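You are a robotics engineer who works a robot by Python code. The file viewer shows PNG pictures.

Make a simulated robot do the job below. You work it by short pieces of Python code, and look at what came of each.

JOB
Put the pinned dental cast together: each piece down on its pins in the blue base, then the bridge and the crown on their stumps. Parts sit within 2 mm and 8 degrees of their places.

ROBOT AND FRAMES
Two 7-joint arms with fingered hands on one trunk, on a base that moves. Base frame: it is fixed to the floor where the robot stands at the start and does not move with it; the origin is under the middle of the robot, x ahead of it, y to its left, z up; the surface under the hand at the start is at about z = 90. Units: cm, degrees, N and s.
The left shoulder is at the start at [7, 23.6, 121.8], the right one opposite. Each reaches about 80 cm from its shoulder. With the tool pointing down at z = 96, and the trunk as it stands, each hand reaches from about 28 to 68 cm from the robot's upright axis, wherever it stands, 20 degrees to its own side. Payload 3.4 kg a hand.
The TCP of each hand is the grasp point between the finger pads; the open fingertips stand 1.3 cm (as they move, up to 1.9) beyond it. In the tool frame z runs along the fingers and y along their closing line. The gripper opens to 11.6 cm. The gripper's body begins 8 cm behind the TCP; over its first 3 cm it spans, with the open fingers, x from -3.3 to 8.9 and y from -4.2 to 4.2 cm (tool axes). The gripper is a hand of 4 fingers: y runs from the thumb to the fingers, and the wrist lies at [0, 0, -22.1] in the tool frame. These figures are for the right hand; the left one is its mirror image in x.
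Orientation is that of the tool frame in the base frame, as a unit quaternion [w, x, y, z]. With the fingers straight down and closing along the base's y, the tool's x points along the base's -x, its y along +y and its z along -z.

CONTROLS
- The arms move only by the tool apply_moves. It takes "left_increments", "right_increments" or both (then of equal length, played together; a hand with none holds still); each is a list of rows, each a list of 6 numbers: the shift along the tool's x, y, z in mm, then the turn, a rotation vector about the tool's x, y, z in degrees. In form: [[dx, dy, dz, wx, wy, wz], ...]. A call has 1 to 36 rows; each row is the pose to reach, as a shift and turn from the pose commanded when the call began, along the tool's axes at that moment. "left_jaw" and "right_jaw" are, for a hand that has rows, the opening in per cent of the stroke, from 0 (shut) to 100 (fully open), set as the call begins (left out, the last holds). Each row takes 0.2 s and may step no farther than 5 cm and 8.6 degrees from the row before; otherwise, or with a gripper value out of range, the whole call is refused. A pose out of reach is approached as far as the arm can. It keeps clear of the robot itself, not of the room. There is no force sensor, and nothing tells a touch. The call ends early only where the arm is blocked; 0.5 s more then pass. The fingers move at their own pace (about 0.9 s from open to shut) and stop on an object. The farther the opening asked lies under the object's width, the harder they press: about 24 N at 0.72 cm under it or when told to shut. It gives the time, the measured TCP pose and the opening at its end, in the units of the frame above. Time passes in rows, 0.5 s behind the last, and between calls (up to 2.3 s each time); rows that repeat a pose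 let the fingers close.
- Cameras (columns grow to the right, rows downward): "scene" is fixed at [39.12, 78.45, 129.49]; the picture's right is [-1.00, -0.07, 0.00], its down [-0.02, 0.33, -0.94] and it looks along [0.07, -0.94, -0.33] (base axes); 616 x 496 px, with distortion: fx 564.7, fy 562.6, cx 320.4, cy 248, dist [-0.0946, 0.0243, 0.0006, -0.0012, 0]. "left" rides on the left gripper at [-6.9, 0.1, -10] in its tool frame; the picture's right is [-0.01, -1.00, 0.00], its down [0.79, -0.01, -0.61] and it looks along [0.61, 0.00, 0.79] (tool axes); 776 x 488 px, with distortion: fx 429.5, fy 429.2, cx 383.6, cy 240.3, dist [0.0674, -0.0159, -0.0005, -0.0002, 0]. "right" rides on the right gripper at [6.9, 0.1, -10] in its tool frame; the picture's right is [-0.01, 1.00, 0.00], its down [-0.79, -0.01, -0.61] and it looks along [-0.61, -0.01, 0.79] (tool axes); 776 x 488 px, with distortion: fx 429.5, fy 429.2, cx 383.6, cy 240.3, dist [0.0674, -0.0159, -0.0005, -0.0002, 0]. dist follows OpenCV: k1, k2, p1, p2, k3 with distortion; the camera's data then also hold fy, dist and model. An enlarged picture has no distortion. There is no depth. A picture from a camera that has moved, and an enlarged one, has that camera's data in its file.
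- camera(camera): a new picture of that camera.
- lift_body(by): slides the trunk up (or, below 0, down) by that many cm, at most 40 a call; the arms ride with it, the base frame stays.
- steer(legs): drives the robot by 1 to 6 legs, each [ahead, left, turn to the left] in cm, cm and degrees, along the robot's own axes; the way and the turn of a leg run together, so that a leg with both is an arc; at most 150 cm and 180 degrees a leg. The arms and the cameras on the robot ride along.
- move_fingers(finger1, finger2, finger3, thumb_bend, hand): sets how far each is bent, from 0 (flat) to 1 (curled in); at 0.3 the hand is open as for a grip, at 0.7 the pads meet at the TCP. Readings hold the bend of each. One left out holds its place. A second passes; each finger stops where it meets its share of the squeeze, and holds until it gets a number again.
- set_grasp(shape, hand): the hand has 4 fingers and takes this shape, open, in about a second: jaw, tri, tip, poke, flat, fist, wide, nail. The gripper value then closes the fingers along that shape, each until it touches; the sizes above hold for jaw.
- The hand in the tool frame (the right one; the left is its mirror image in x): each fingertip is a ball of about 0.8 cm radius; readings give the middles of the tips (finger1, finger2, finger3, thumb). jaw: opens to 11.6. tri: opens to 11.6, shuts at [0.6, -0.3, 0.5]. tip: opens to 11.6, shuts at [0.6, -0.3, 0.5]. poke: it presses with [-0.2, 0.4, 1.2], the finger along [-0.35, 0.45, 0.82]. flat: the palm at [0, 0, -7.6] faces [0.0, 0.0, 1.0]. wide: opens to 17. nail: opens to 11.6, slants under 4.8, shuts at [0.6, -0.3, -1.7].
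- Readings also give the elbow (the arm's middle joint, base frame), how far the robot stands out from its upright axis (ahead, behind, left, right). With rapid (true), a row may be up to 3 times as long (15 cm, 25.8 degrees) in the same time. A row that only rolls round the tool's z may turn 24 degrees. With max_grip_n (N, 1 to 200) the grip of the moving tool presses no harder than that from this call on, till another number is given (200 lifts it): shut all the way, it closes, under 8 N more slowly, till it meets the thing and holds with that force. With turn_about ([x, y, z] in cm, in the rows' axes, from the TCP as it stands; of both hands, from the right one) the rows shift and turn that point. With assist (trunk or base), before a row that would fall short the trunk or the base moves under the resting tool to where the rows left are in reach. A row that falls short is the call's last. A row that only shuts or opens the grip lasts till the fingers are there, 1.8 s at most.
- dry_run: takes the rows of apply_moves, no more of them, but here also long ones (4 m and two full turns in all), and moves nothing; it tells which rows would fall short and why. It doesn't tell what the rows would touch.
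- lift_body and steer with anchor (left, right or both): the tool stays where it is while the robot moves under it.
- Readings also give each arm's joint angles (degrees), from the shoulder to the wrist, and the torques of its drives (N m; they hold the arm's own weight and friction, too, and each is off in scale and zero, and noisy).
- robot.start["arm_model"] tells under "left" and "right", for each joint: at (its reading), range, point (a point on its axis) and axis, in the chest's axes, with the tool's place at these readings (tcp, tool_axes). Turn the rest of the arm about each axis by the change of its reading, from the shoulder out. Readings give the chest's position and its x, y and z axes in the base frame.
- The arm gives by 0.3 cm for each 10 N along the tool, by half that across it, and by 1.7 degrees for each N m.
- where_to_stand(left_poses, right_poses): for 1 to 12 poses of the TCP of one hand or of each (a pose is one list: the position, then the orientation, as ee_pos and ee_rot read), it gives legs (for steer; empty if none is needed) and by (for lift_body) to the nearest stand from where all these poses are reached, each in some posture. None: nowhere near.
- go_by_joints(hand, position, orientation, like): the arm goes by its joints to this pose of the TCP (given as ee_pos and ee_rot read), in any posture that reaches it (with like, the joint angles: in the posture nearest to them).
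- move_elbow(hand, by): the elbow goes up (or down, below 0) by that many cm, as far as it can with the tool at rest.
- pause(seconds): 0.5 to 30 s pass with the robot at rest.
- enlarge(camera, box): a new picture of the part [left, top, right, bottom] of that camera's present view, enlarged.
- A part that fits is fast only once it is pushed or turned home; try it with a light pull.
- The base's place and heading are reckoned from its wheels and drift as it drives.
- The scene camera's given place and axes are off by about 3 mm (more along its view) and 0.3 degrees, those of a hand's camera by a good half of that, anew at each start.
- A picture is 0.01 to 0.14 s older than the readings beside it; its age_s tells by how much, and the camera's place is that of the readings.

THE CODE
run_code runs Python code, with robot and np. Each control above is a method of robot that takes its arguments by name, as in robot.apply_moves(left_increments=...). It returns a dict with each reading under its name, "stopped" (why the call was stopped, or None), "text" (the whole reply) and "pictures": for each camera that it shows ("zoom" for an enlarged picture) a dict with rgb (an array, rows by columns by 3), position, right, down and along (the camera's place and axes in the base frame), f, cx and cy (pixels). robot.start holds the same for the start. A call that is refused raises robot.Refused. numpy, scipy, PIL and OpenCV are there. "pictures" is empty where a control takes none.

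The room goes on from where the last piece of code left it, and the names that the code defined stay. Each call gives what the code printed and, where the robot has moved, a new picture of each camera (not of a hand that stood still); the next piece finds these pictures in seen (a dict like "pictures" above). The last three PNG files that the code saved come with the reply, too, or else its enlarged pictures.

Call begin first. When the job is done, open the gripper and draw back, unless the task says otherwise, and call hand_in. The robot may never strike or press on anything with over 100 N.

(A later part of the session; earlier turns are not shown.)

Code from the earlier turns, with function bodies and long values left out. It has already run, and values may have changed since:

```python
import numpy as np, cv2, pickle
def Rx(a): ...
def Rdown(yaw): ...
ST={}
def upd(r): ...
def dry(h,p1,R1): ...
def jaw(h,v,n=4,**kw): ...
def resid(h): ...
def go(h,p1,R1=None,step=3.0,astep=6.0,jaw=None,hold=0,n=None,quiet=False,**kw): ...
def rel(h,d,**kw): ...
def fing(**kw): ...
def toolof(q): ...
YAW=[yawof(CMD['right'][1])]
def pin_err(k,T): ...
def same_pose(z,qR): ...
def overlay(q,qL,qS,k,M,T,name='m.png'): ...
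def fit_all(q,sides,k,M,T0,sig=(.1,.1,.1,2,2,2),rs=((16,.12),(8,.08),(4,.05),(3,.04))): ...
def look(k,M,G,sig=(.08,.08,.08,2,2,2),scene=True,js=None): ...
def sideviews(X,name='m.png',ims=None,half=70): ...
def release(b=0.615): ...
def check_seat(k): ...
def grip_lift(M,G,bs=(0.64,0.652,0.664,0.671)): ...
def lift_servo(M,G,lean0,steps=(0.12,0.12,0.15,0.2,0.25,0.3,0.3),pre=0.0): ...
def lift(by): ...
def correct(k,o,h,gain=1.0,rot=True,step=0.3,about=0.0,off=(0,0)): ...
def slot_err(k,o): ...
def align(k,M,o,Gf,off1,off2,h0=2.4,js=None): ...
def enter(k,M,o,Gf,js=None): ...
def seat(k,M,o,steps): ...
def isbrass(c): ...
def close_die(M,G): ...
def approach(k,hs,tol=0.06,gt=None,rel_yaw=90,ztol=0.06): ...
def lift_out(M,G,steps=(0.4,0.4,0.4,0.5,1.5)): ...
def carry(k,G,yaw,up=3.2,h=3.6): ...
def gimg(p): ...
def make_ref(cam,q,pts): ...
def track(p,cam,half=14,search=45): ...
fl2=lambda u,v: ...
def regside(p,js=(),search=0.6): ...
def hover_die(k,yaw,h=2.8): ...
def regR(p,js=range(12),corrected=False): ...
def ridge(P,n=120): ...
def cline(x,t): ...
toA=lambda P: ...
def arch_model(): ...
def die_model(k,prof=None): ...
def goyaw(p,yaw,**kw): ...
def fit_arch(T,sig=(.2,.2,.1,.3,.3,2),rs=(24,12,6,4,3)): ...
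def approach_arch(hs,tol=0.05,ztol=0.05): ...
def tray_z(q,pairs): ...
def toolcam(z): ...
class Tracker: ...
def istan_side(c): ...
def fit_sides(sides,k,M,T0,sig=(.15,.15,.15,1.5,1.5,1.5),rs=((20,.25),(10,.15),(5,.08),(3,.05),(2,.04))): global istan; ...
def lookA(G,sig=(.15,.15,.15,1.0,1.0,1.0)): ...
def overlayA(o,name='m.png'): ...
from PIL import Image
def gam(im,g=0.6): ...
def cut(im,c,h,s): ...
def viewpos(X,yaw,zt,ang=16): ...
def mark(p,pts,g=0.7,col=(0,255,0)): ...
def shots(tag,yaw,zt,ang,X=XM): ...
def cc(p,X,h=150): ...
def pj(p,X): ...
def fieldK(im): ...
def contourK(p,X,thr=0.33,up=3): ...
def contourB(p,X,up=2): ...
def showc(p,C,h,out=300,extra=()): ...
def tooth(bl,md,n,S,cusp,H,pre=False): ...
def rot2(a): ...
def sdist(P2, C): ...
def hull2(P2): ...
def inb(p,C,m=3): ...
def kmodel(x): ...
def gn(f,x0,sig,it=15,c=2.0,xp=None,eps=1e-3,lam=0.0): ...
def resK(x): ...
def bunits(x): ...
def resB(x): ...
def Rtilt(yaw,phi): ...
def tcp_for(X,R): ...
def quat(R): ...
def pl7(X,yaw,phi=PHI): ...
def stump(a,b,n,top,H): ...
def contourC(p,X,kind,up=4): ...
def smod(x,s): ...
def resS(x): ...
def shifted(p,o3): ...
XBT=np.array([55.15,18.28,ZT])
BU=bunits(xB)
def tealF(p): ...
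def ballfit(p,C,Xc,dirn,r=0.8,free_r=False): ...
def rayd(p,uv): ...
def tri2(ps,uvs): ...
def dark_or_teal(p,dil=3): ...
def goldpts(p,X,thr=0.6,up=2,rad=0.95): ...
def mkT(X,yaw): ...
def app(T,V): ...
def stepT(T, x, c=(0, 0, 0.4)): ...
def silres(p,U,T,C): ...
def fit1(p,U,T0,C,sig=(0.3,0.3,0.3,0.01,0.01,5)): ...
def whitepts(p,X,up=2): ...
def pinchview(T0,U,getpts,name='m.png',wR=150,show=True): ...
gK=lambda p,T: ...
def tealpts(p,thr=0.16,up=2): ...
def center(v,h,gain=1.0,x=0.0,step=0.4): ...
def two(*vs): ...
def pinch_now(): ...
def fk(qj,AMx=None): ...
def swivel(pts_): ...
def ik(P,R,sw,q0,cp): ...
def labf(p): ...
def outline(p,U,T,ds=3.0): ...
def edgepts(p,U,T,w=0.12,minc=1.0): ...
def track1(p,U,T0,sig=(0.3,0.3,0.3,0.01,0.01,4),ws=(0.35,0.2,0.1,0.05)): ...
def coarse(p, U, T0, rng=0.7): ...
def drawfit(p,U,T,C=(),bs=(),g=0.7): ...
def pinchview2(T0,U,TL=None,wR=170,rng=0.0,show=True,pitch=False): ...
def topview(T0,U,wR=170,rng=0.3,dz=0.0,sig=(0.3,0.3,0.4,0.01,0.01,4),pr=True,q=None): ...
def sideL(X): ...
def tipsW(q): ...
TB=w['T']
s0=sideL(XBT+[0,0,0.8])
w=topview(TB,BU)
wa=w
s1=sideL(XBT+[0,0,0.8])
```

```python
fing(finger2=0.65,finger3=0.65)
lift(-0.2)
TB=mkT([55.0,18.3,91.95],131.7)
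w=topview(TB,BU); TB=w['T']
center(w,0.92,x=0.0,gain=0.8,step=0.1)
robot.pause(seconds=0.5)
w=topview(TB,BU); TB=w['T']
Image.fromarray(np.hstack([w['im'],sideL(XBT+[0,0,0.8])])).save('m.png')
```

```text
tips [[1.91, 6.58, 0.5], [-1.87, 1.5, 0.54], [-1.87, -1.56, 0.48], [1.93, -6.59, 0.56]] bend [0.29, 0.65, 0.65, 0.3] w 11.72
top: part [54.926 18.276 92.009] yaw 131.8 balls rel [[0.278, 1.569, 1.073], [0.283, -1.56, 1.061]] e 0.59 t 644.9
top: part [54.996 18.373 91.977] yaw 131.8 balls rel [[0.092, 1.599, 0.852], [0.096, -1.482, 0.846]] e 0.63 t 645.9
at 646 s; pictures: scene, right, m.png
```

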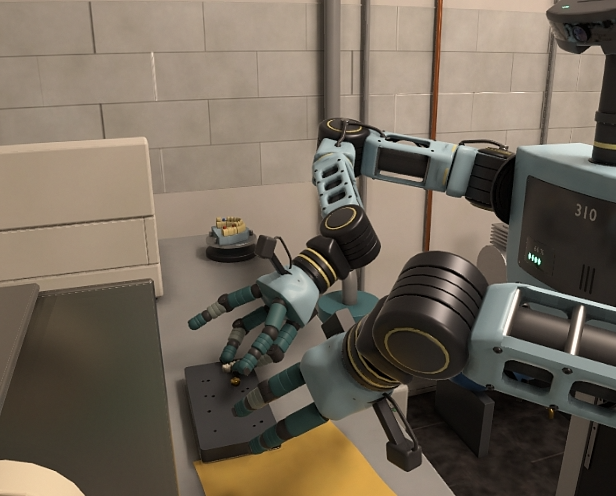

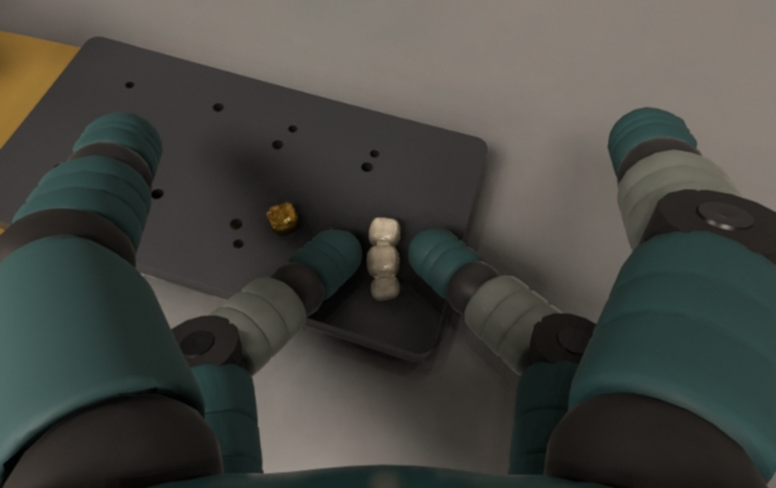

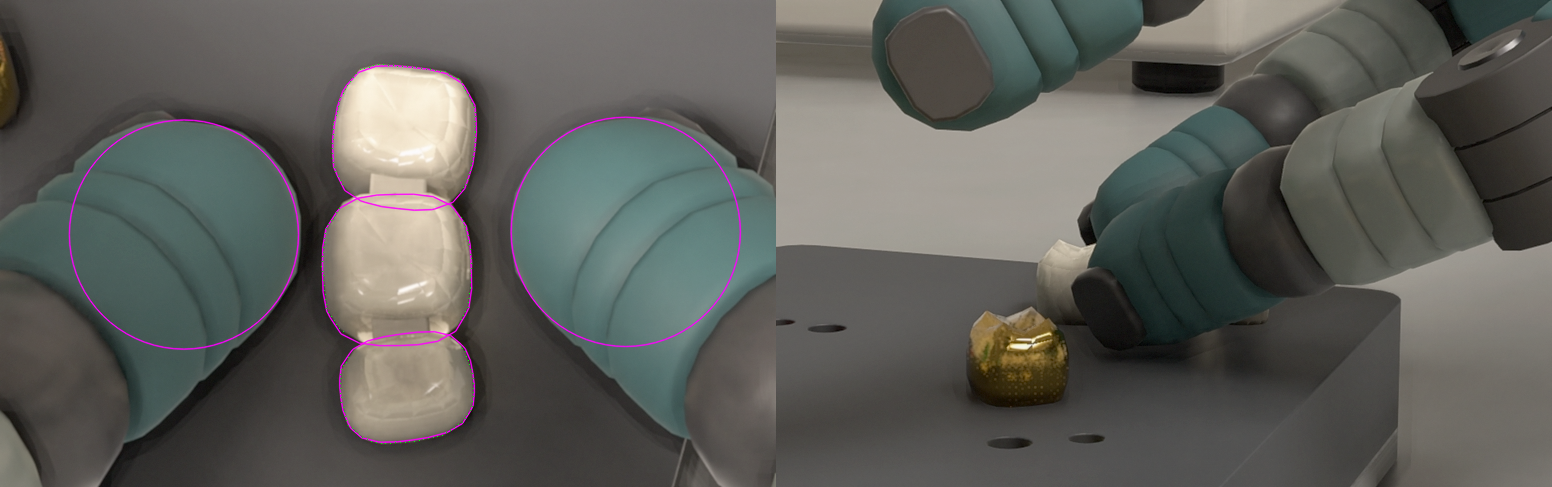

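```python
lift(0.06)
w=topview(TB,BU); TB=w['T']; ims=[]
for b in (0.672,0.686,0.70):
    fing(finger2=b,finger3=b)
    w=topview(TB,BU,rng=0.15); ims.append(w['im'])
ims.append(sideL(XBT+[0,0,0.8]))
Image.fromarray(np.vstack([np.hstack(ims[:2]),np.hstack(ims[2:])])).save('m.png')
```

```text
top: part [55.    18.372 91.979] yaw 131.8 balls rel [[0.052, 1.599, 0.85], [-0.002, -1.529, 0.874]] e 0.62 t 647.0
tips [[1.91, 6.58, 0.5], [-1.85, 1.24, 0.53], [-1.91, -1.16, 0.5], [1.93, -6.59, 0.56]] bend [0.29, 0.67, 0.67, 0.3] w 11.72
top: part [55.034 18.323 91.981] yaw 131.9 balls rel [[0.056, 1.26, 0.879], [0.066, -1.267, 0.867]] e 0.68 t 647.9
tips [[1.91, 6.58, 0.5], [-1.91, 1.16, 0.52], [-1.87, -1.08, 0.53], [1.93, -6.59, 0.56]] bend [0.29, 0.68, 0.68, 0.3] w 11.72
top: part [55.042 18.331 91.997] yaw 133.0 balls rel [[0.099, 1.126, 0.845], [0.059, -1.138, 0.863]] e 0.71 t 649.3
tips [[1.91, 6.58, 0.5], [-1.9, 0.91, 0.51], [-1.93, -1.11, 0.61], [1.93, -6.59, 0.56]] bend [0.29, 0.69, 0.68, 0.3] w 11.72
top: part [54.941 18.298 91.911] yaw 132.9 balls rel [[0.051, 1.041, 0.893], [0.129, -1.063, 0.84]] e 0.67 t 650.2
at 650 s; pictures: scene, m.png
```

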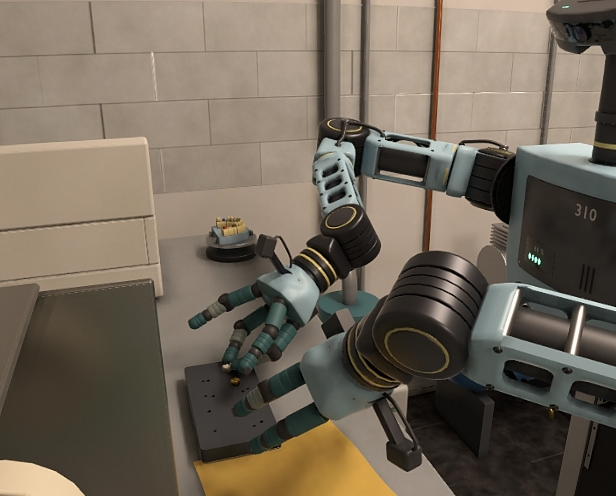

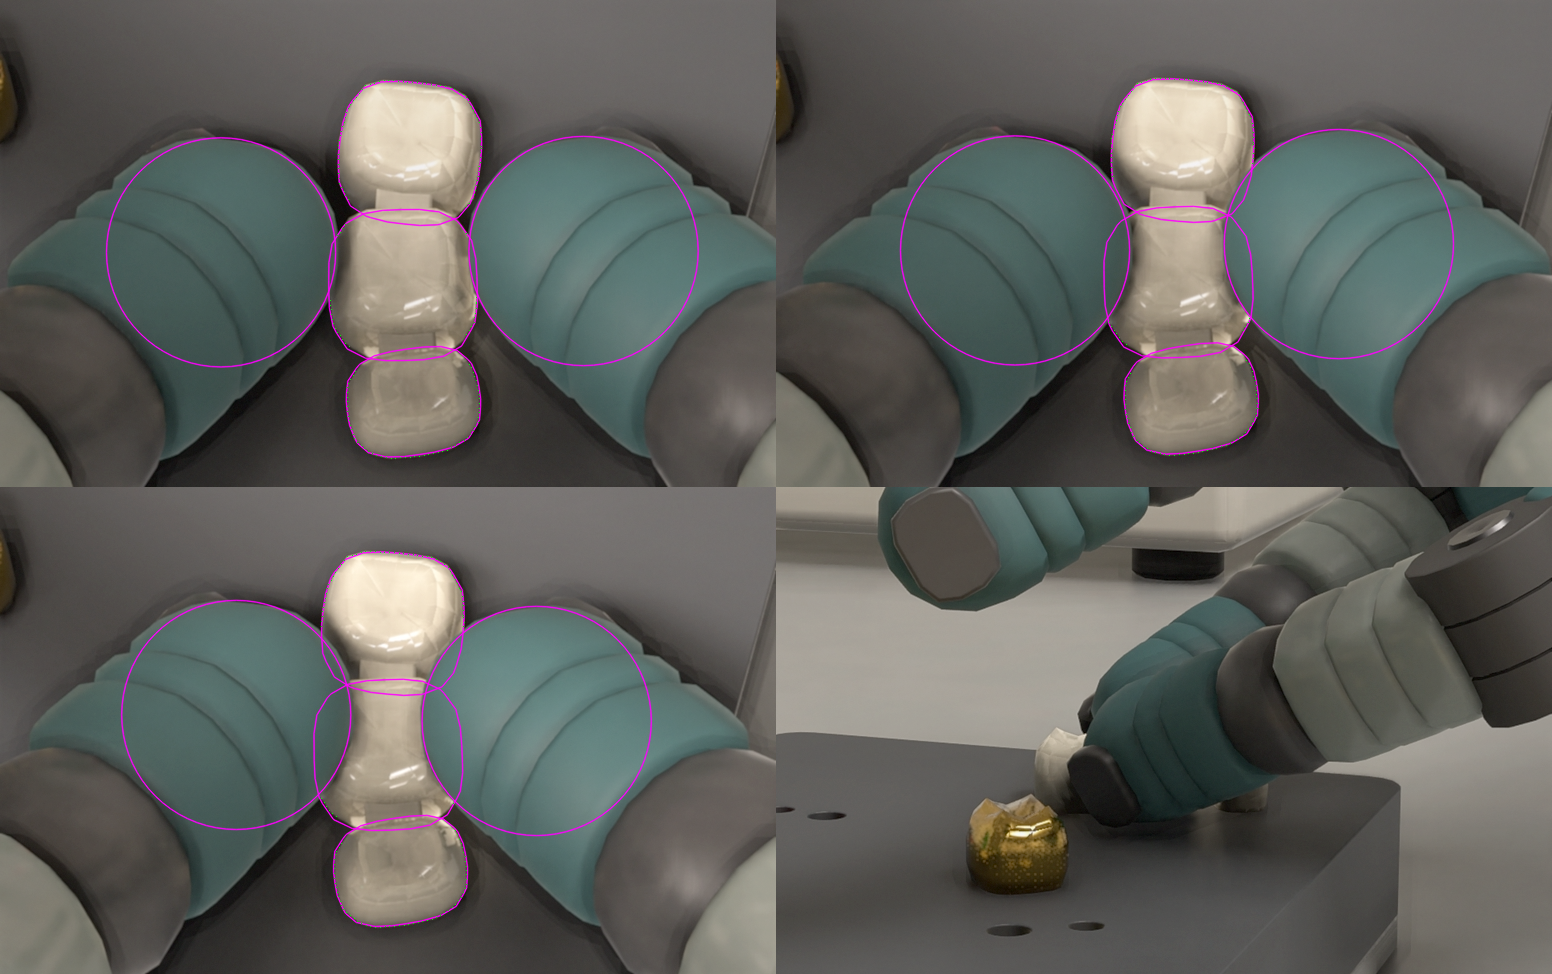

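```python
ims=[]
for i in range(2):
    lift(0.15)
    w=topview(TB,BU,rng=0.2); ims+= [w['im'],sideL(XBT+[0,0,0.8])]
Image.fromarray(np.vstack([np.hstack(ims[:2]),np.hstack(ims[2:])])).save('m.png')
```

```text
top: part [54.895 18.379 91.959] yaw 130.4 balls rel [[0.042, 1.002, 0.976], [0.138, -1.05, 0.914]] e 0.74 t 651.1
top: part [54.776 18.501 92.025] yaw 130.2 balls rel [[0.01, 0.81, 1.213], [0.15, -0.919, 1.127]] e 0.70 t 651.9
at 652 s; pictures: scene, left, m.png
```

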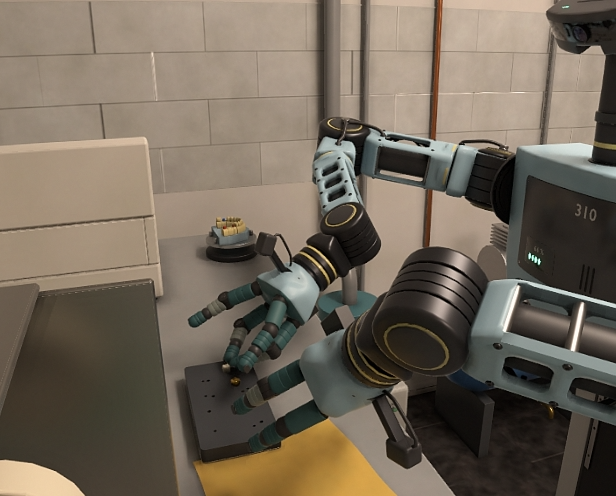

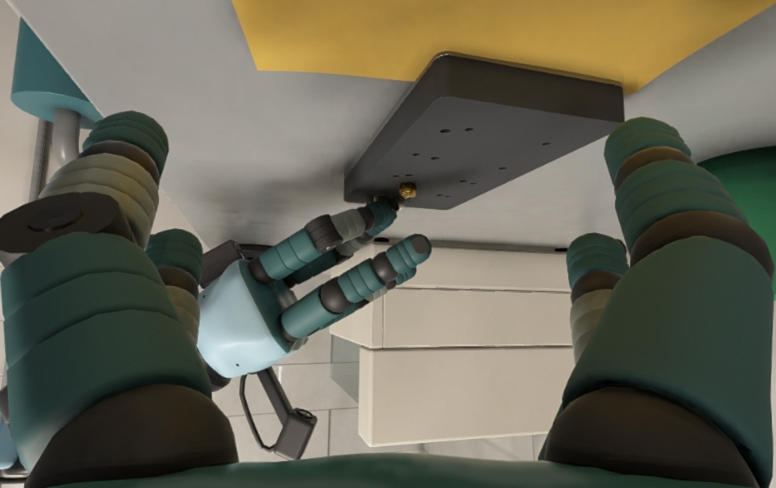

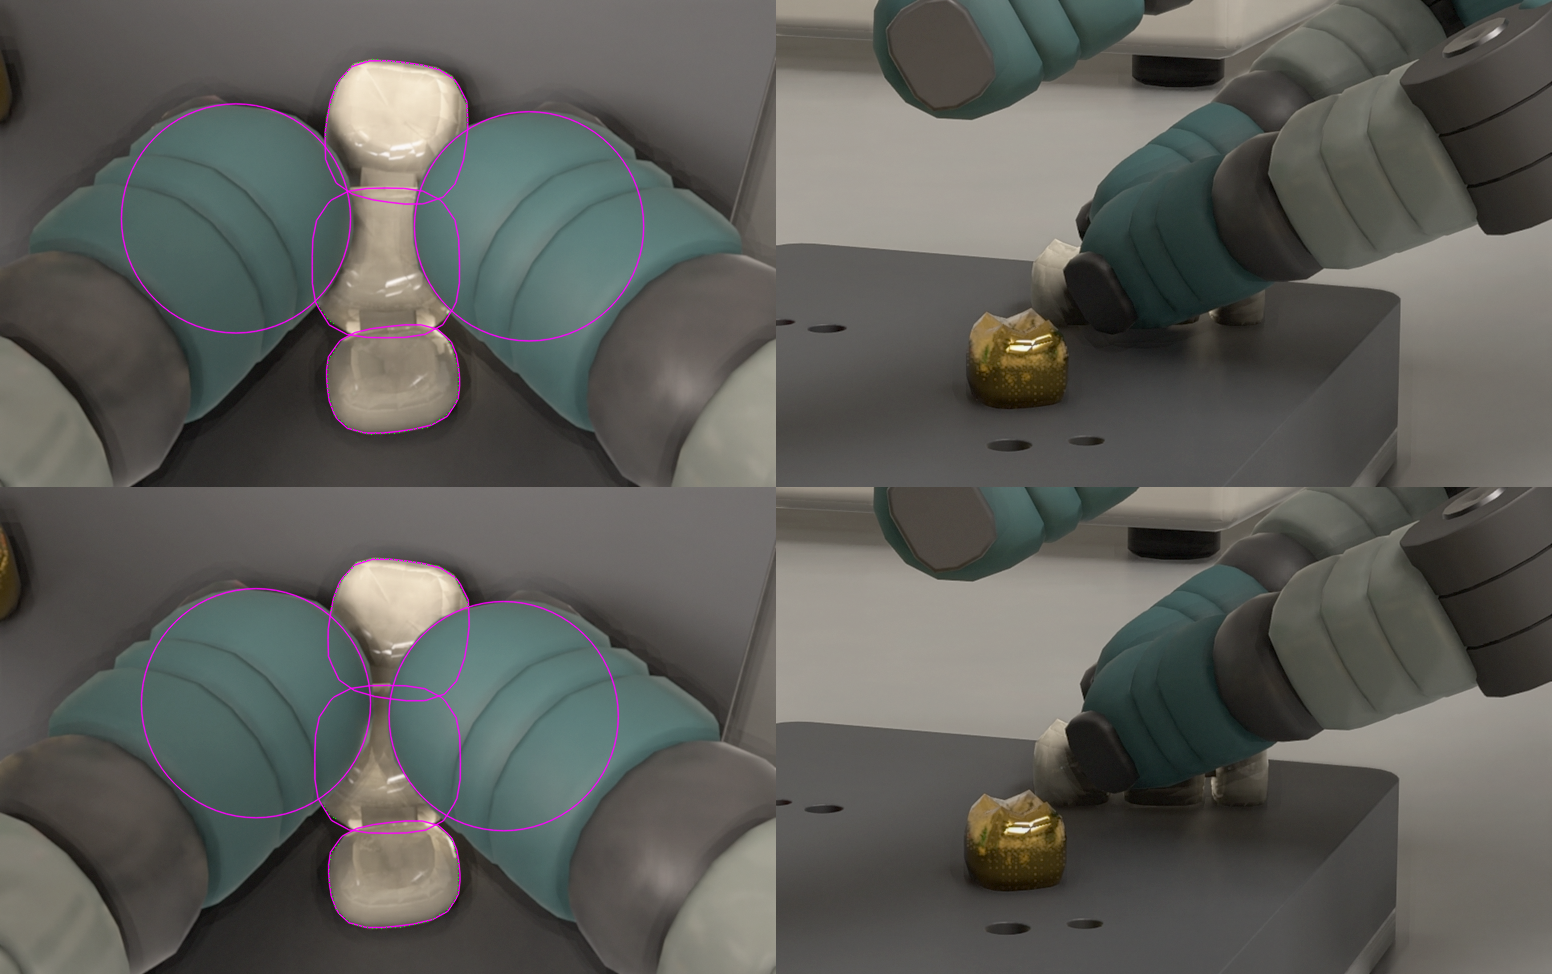

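```python
fing(finger2=0.64,finger3=0.64)
rel('right',[0,0,1.5],step=0.5,quiet=True)
rel('right',[0,0,7],step=1.5,quiet=True)
go('right',np.array([55,16,104.]),Rdown(220.5),step=2,astep=6); YAW[0]=220.5
for i in range(2):
    z0=ST['chest position'][2]
    r=robot.lift_body(by=6,anchor='both'); upd(r); print(r['stopped'],z0,ST['chest position'][2],ST['right_joint angles'],ST['left_joint angles'])
print(resid('right'),resid('left'))
r=robot.set_grasp(shape='nail',hand='right'); upd(r)
jaw('right',17,n=6,max_grip_n=5)
PINN=np.array([-1.9,0,-1.77])
RN=Rdown(220.5); print(dry('right',np.array([54.9,18.4,93.0])-RN@PINN,RN))
```

```text
tips [[1.91, 6.58, 0.5], [-1.88, 1.68, 0.45], [-1.95, -1.65, 0.45], [1.93, -6.59, 0.56]] bend [0.29, 0.65, 0.64, 0.3] w 11.72
right cmd [ 55.  16. 104.] ypr [-139.5    0.     0. ] res [ 0.26  0.19 -0.06] [-0.03 -0.25  0.21] w 11.72 J [113.0, 9.9, -97.6, 52.7, -69.9, 100.6, -64.7]
None 109.2 114.87 [109.1, 13.4, -100.9, 61.0, -71.0, 93.5, -61.5] [85.4, 58.4, -87.9, 103.3, -67.3, 51.1, 52.0]
None 114.87 121.03 [103.7, 15.2, -102.9, 65.4, -74.4, 87.1, -59.5] [78.4, 57.2, -89.8, 101.1, -69.6, 45.0, 47.4]
(array([ 0.2 ,  0.17, -0.02]), array([-0.028, -0.255,  0.21 ])) (array([-0.07, -0.03, -0.19]), array([-0.057,  0.027, -0.135]))
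jaw 17 w 1.94 [[1.93, 1.82, -1.78], [-1.9, 1.78, -1.72], [-1.92, -1.83, -1.71], [1.91, -1.8, -1.78]] [0.68, 0.68, 0.68, 0.48] [55.13, 16.03, 103.94]
every row is in reach
right fingertips at the last pose, as now bent (base frame): [[59.0, 19.6, 93.0], [56.1, 17.1, 93.0], [53.8, 19.9, 93.0], [56.7, 22.3, 93.0]]
at 666 s; pictures: scene, right
```

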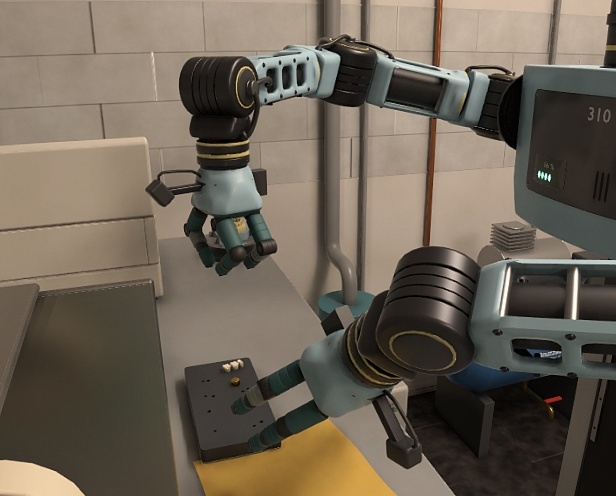

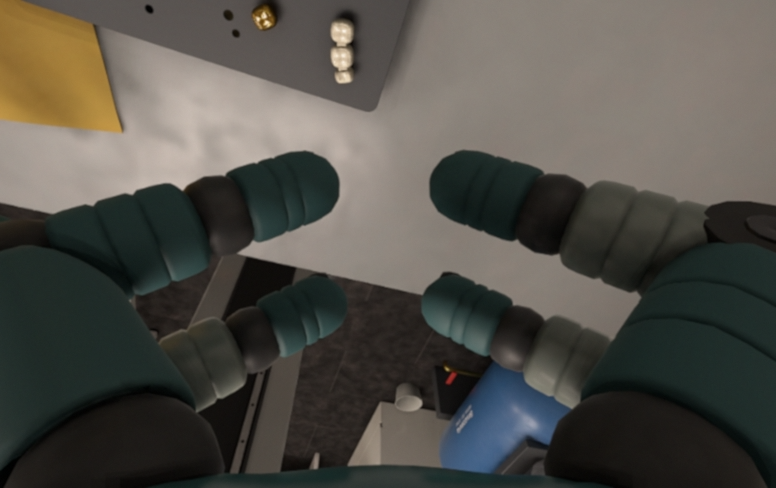

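```python
TIPZ=[-1.77]; DIRV=[(0.82,0.57)]
def tipsW(q):
    P,R=toolof(q); T=np.array(q['ST']['right_fingertips'])
    tips=[np.array([-1.9,T[1][1],TIPZ[0]]),np.array([-1.9,T[2][1],TIPZ[0]])]
    a,b=DIRV[0]; dirs=[np.array([0,-a,b]),np.array([0,a,b])]
    return P,R,[P+R@t for t in tips],[R@d for d in dirs]
PIN=PINN.copy()
TB=mkT([54.9,18.4,91.95],130.3)
go('right',tcp_for([54.9,18.4,97.5],RN),RN,step=1.5,quiet=True)
go('right',tcp_for([54.9,18.4,94.4],RN),RN,step=1.0)
v=pinchview2(TB,BU,wR=150,rng=0.5); TB=v['T']
w=topview(TB,BU,q=v['q'])
```

```text
right cmd [56.345 19.634 92.63 ] ypr [-139.5    0.     0. ] res [ 0.29  0.21 -0.17] [-0.07 -0.15  0.21] w 1.94 J [90.2, 3.0, -106.1, 46.2, -78.7, 78.4, -65.8]
part [54.93  18.318 92.012] yaw 130.5 pitch 0.0 balls rel [[0.45, 1.819, 2.348], [0.453, -1.804, 2.348]] t 668.7
top: part [54.855 18.244 91.966] yaw 130.5 balls rel [[0.405, 1.838, 2.31], [0.405, -1.823, 2.308]] e 0.79 t 668.7
at 669 s; pictures: scene, right, m.png
```

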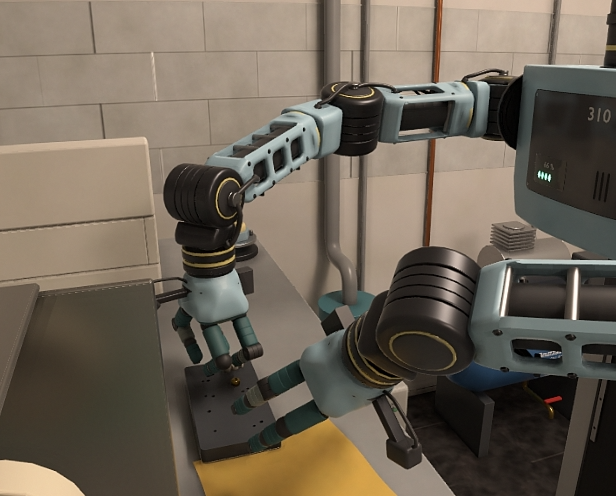

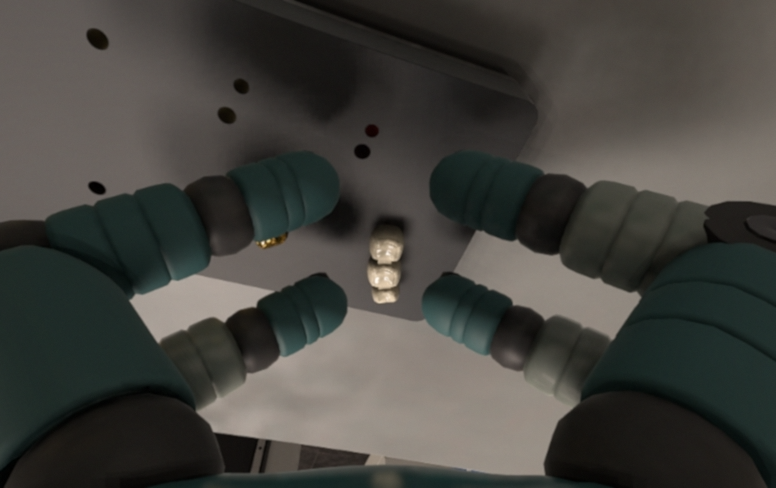

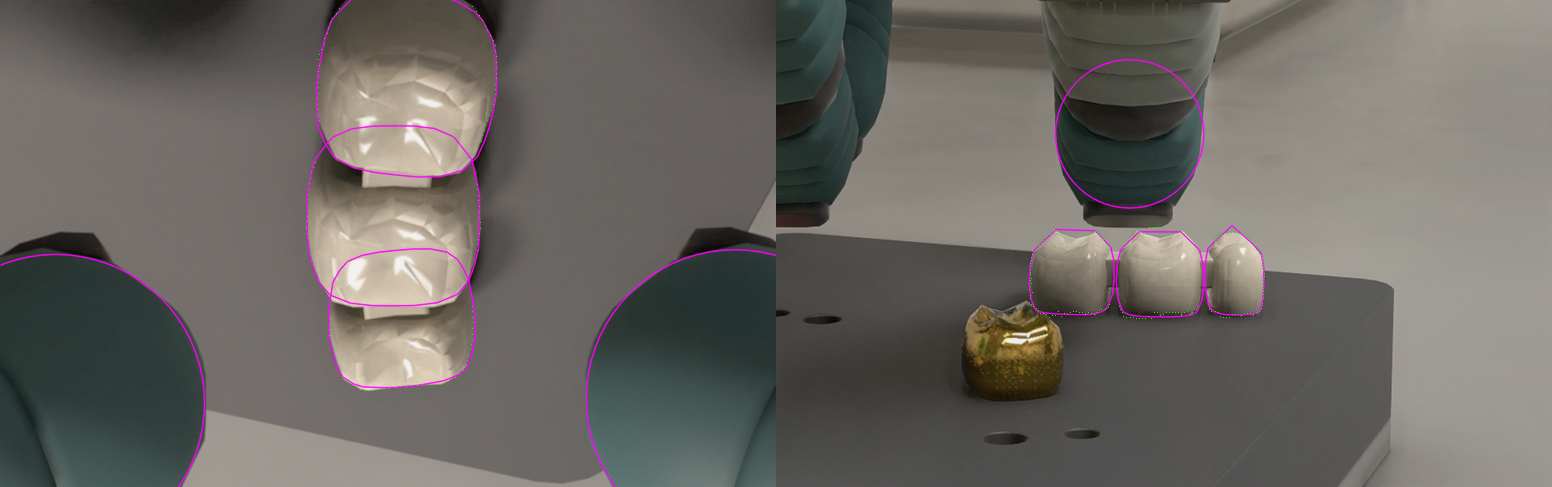

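```python
center(v,1.55,x=0.03,step=0.3)
v=pinchview2(TB,BU,TL=v['Ts'][1],wR=170,rng=0.3,show=False); TB=v['T']; va=v
w=topview(TB,BU,q=v['q'])
center(v,1.2,x=0.03,gain=0.8,step=0.15)
v=pinchview2(TB,BU,TL=v['Ts'][1],wR=170,rng=0.3,show=False)
w=topview(TB,BU,q=v['q']); two(va,v)
```

```text
part [54.981 18.343 91.958] yaw 130.6 pitch 0.0 balls rel [[0.038, 1.743, 1.565], [0.04, -1.834, 1.565]] t 669.9
top: part [54.925 18.298 91.852] yaw 130.6 balls rel [[-0.061, 1.783, 1.482], [-0.061, -1.876, 1.48]] e 1.01 t 669.9
part [54.984 18.407 91.92 ] yaw 130.5 pitch 0.0 balls rel [[0.101, 1.828, 1.126], [0.102, -1.753, 1.126]] t 671.0
top: part [54.992 18.429 91.832] yaw 130.5 balls rel [[0.008, 1.866, 1.042], [0.008, -1.791, 1.04]] e 1.18 t 671.0
at 671 s; pictures: scene, right, m.png
```

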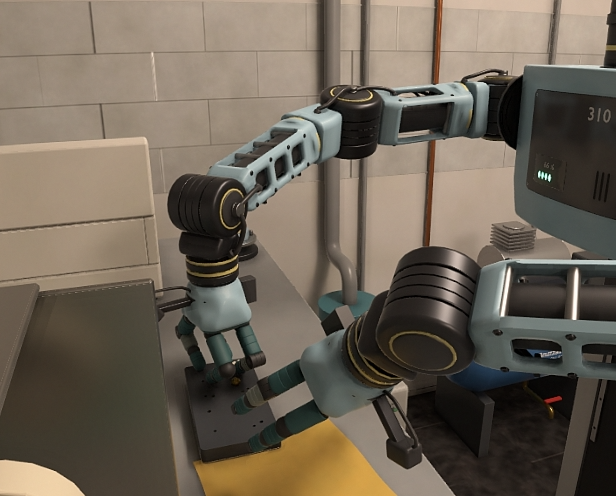

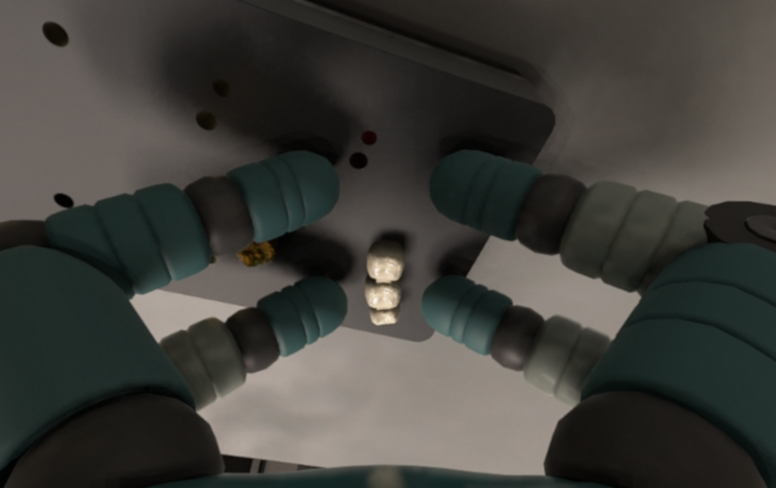

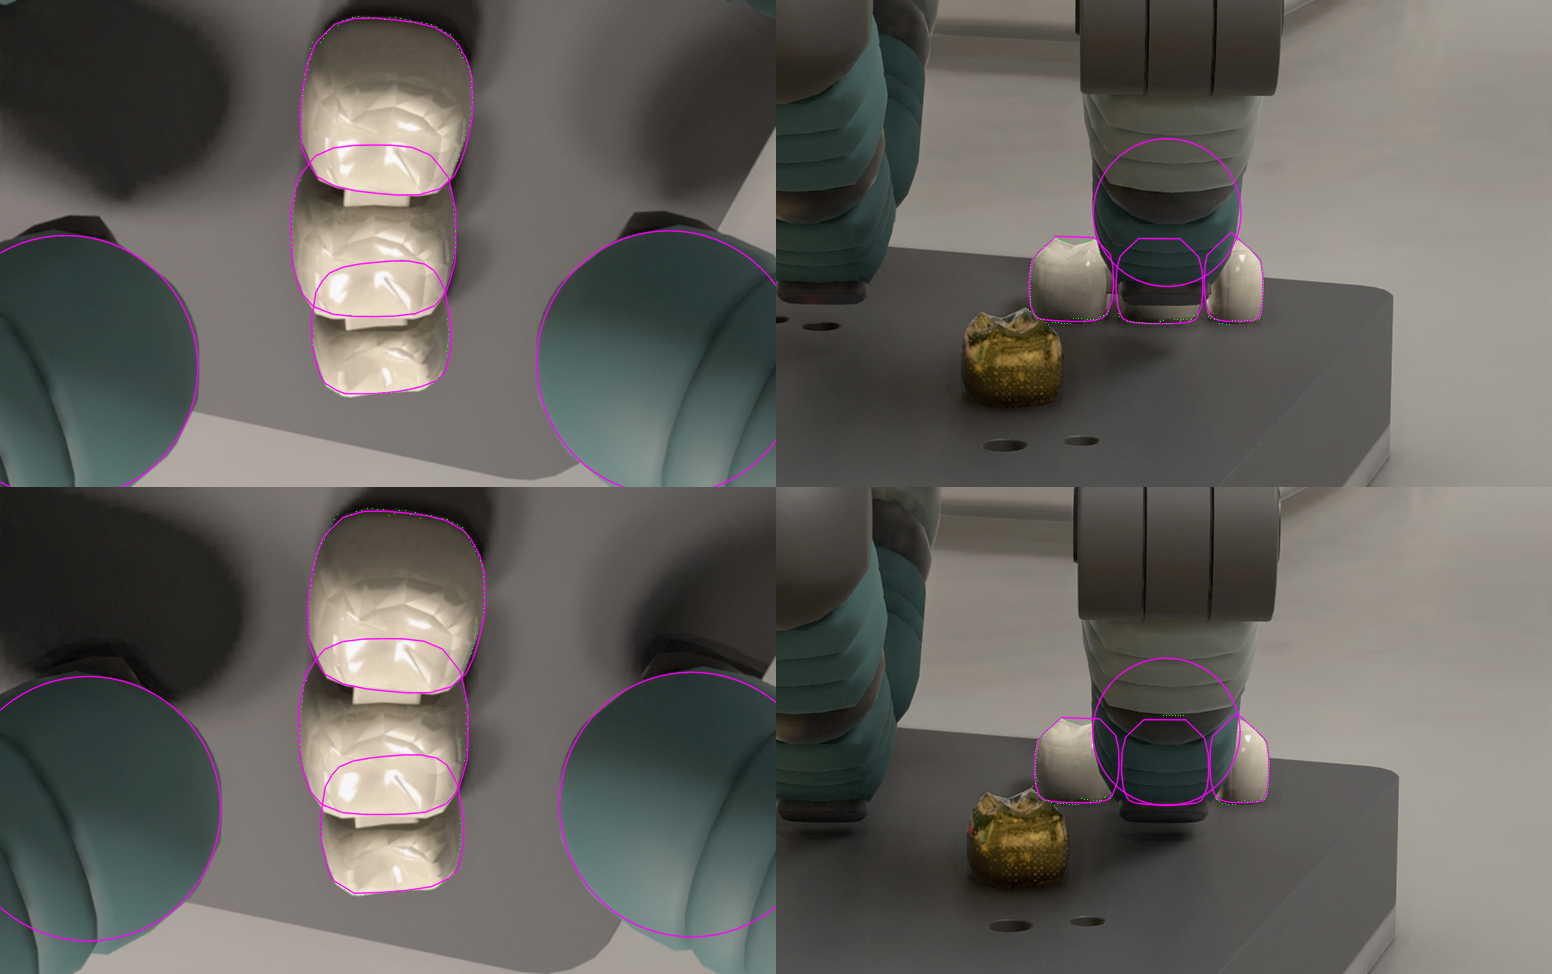

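```python
lift(-0.06)
jaw('right',11,n=4,max_grip_n=5)
w=topview(TB,BU,wR=170,rng=0.2); i0=w['im']; s0=sideL(XBT+[0,0,0.8])
jaw('right',0,n=6,max_grip_n=5)
w=topview(TB,BU,wR=170,rng=0.2); i1=w['im']; s1=sideL(XBT+[0,0,0.8])
Image.fromarray(np.vstack([np.hstack([i0,s0]),np.hstack([i1,s1])])).save('m.png')
```

```text
jaw 11 w 1.22 [[1.94, 1.34, -1.73], [-1.86, 1.44, -1.65], [-1.92, -1.41, -1.63], [1.94, -1.42, -1.77]] [0.71, 0.71, 0.71, 0.48] [56.28, 19.47, 91.29]
top: part [54.973 18.409 91.855] yaw 130.6 balls rel [[0.025, 1.49, 1.009], [0.025, -1.447, 0.999]] e 0.94 t 673.0
jaw 0 w 0.01 [[1.92, 0.71, -1.76], [-1.86, 0.82, -1.81], [-1.93, -0.79, -1.82], [1.88, -0.61, -1.79]] [0.76, 0.75, 0.75, 0.55] [56.31, 19.48, 91.46]
top: part [54.873 18.267 92.023] yaw 129.8 balls rel [[0.037, 0.831, 1.18], [0.037, -0.864, 1.181]] e 0.97 t 674.8
at 675 s; pictures: scene, right, m.png
```

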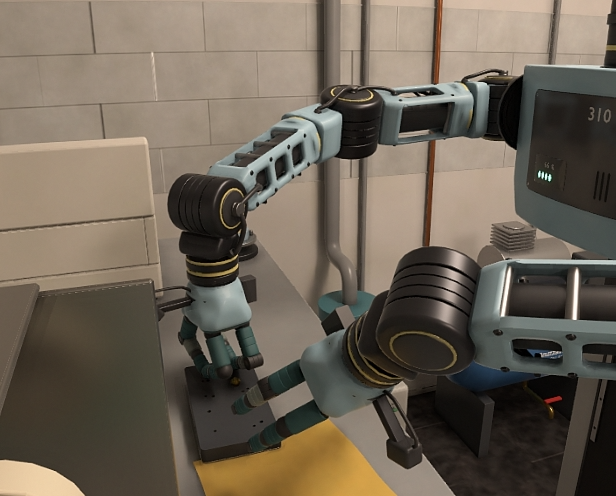

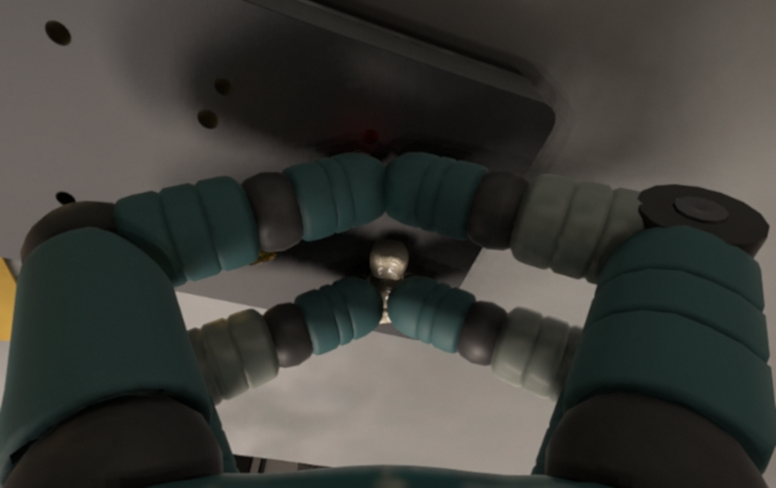

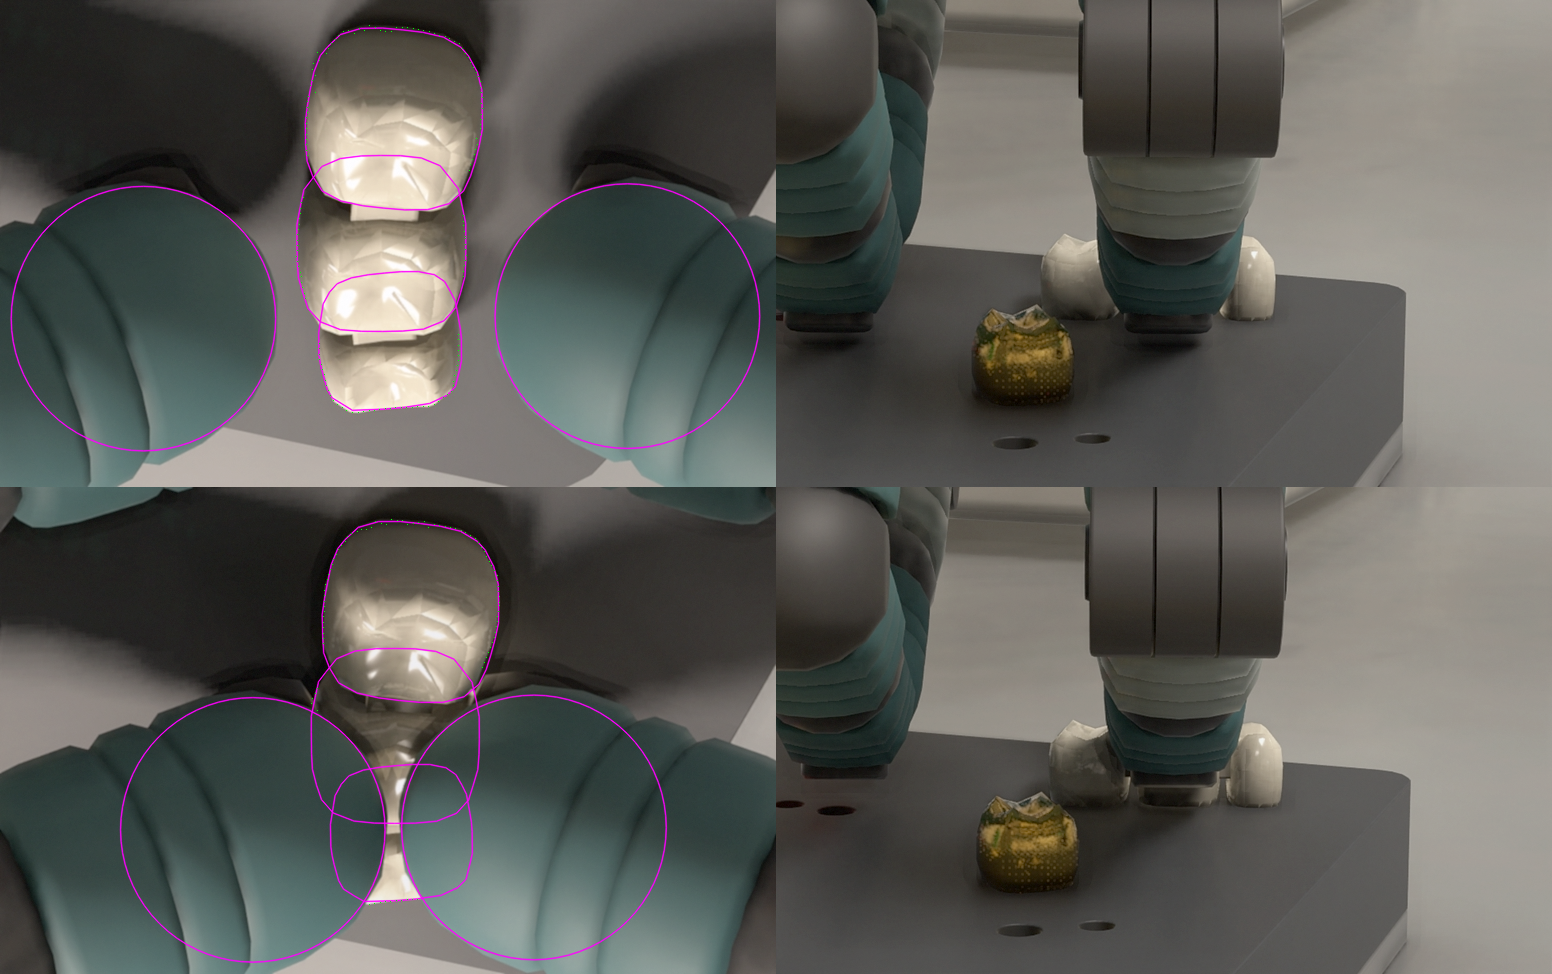

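```python
ims=[]
for i in range(2):
    lift(0.25)
    w=topview(TB,BU,rng=0.3); ims+= [w['im'],sideL(XBT+[0,0,0.8])]
    print(ST['right_fingertips'],ST['right_grip_width'])
Image.fromarray(np.vstack([np.hstack(ims[:2]),np.hstack(ims[2:])])).save('m.png')
```

```text
top: part [54.937 18.146 91.898] yaw 129.5 balls rel [[0.038, 0.818, 1.272], [0.038, -0.859, 1.308]] e 0.67 t 675.7
[[1.92, 0.71, -1.76], [-1.9, 0.77, -1.71], [-1.93, -0.79, -1.82], [1.88, -0.61, -1.79]] 0.01
top: part [55.011 18.244 92.323] yaw 129.7 balls rel [[0.013, 0.814, 1.262], [0.013, -0.858, 1.295]] e 0.71 t 677.1
[[1.92, 0.71, -1.76], [-1.9, 0.77, -1.71], [-1.93, -0.79, -1.82], [1.88, -0.61, -1.79]] 0.01
at 677 s; pictures: scene, right, left, m.png
```

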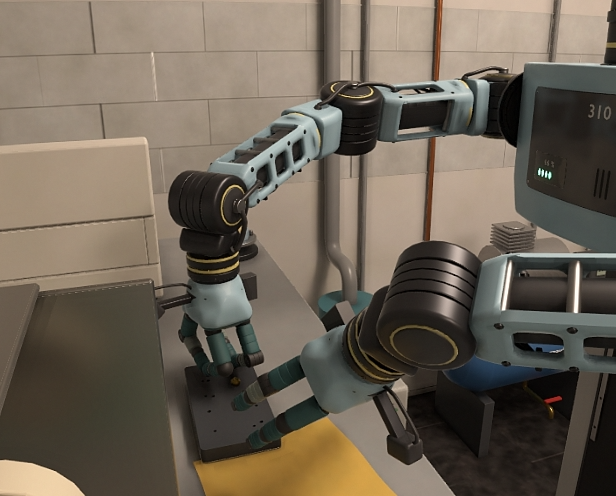

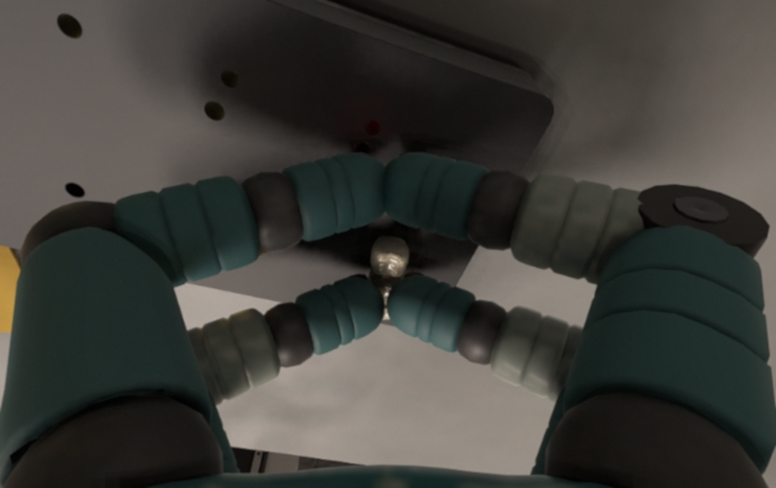

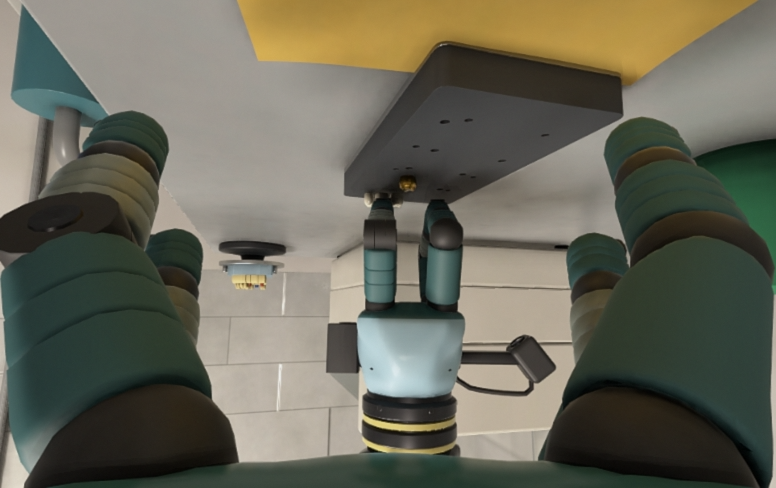

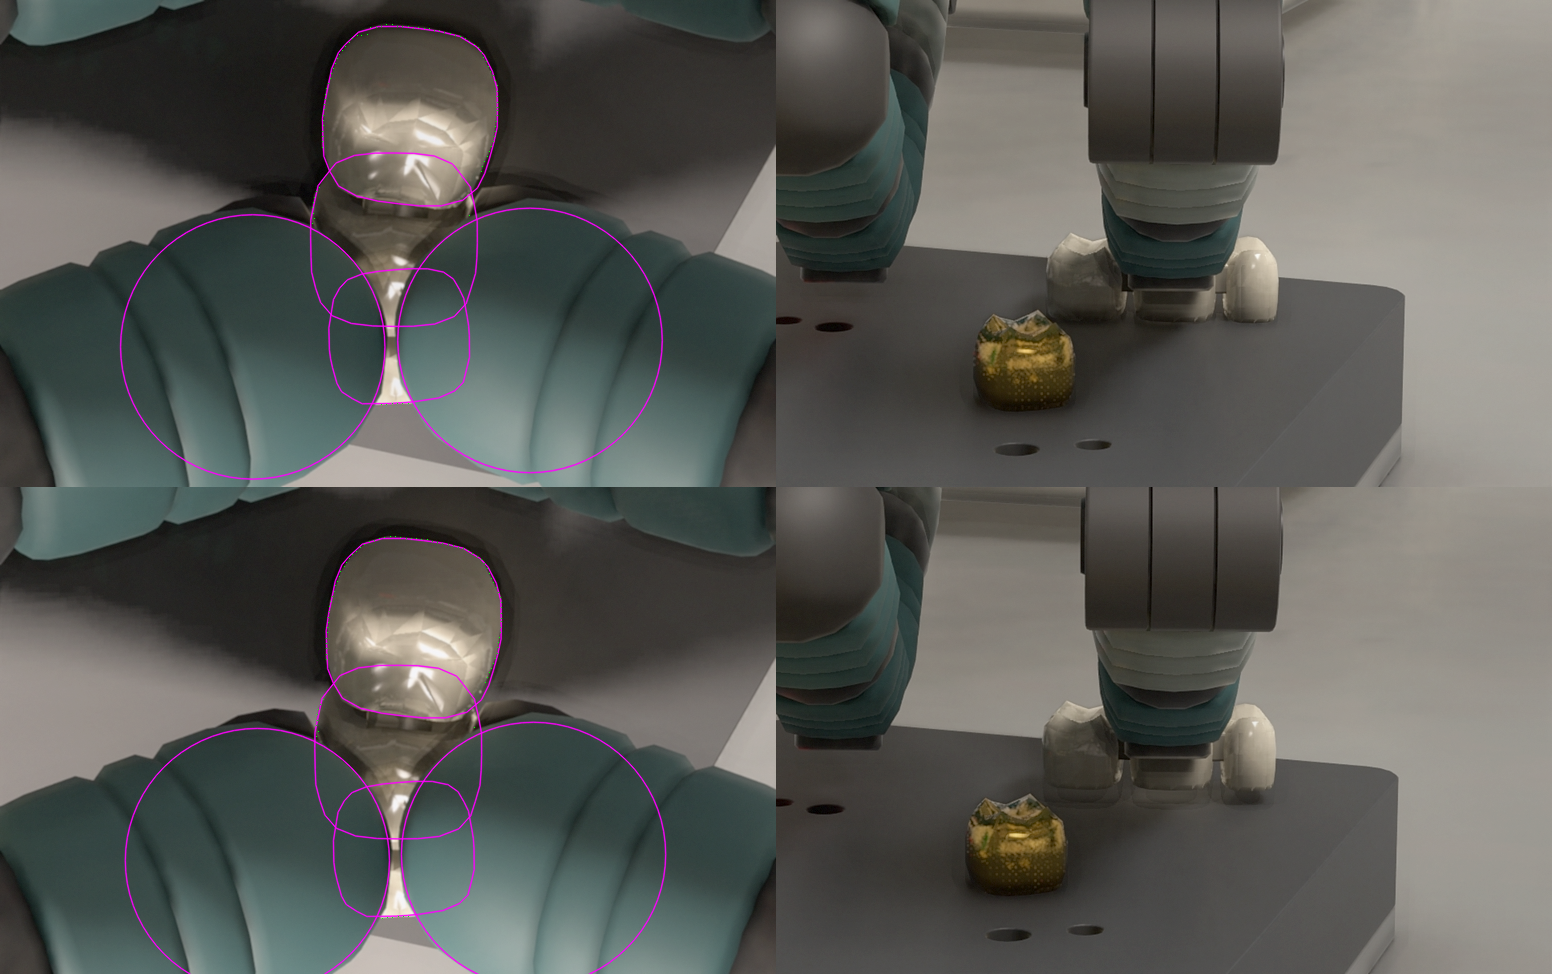

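```python
TB[2,3]+=0.3
w=topview(TB,BU,rng=0.3); wa=w; s0=sideL(XBT+[0,0,0.8])
upd(robot.pause(seconds=20))
w=topview(wa['T'],BU,rng=0.2); s1=sideL(XBT+[0,0,0.8])
Image.fromarray(np.vstack([np.hstack([wa['im'],s0]),np.hstack([w['im'],s1])])).save('m.png')
```

```text
top: part [55.014 18.247 92.327] yaw 129.8 balls rel [[0.009, 0.813, 1.257], [0.009, -0.857, 1.292]] e 0.72 t 677.1
top: part [55.056 18.221 92.36 ] yaw 129.7 balls rel [[0.005, 0.817, 1.256], [0.005, -0.854, 1.294]] e 0.71 t 697.1
at 697 s; pictures: scene, m.png
```

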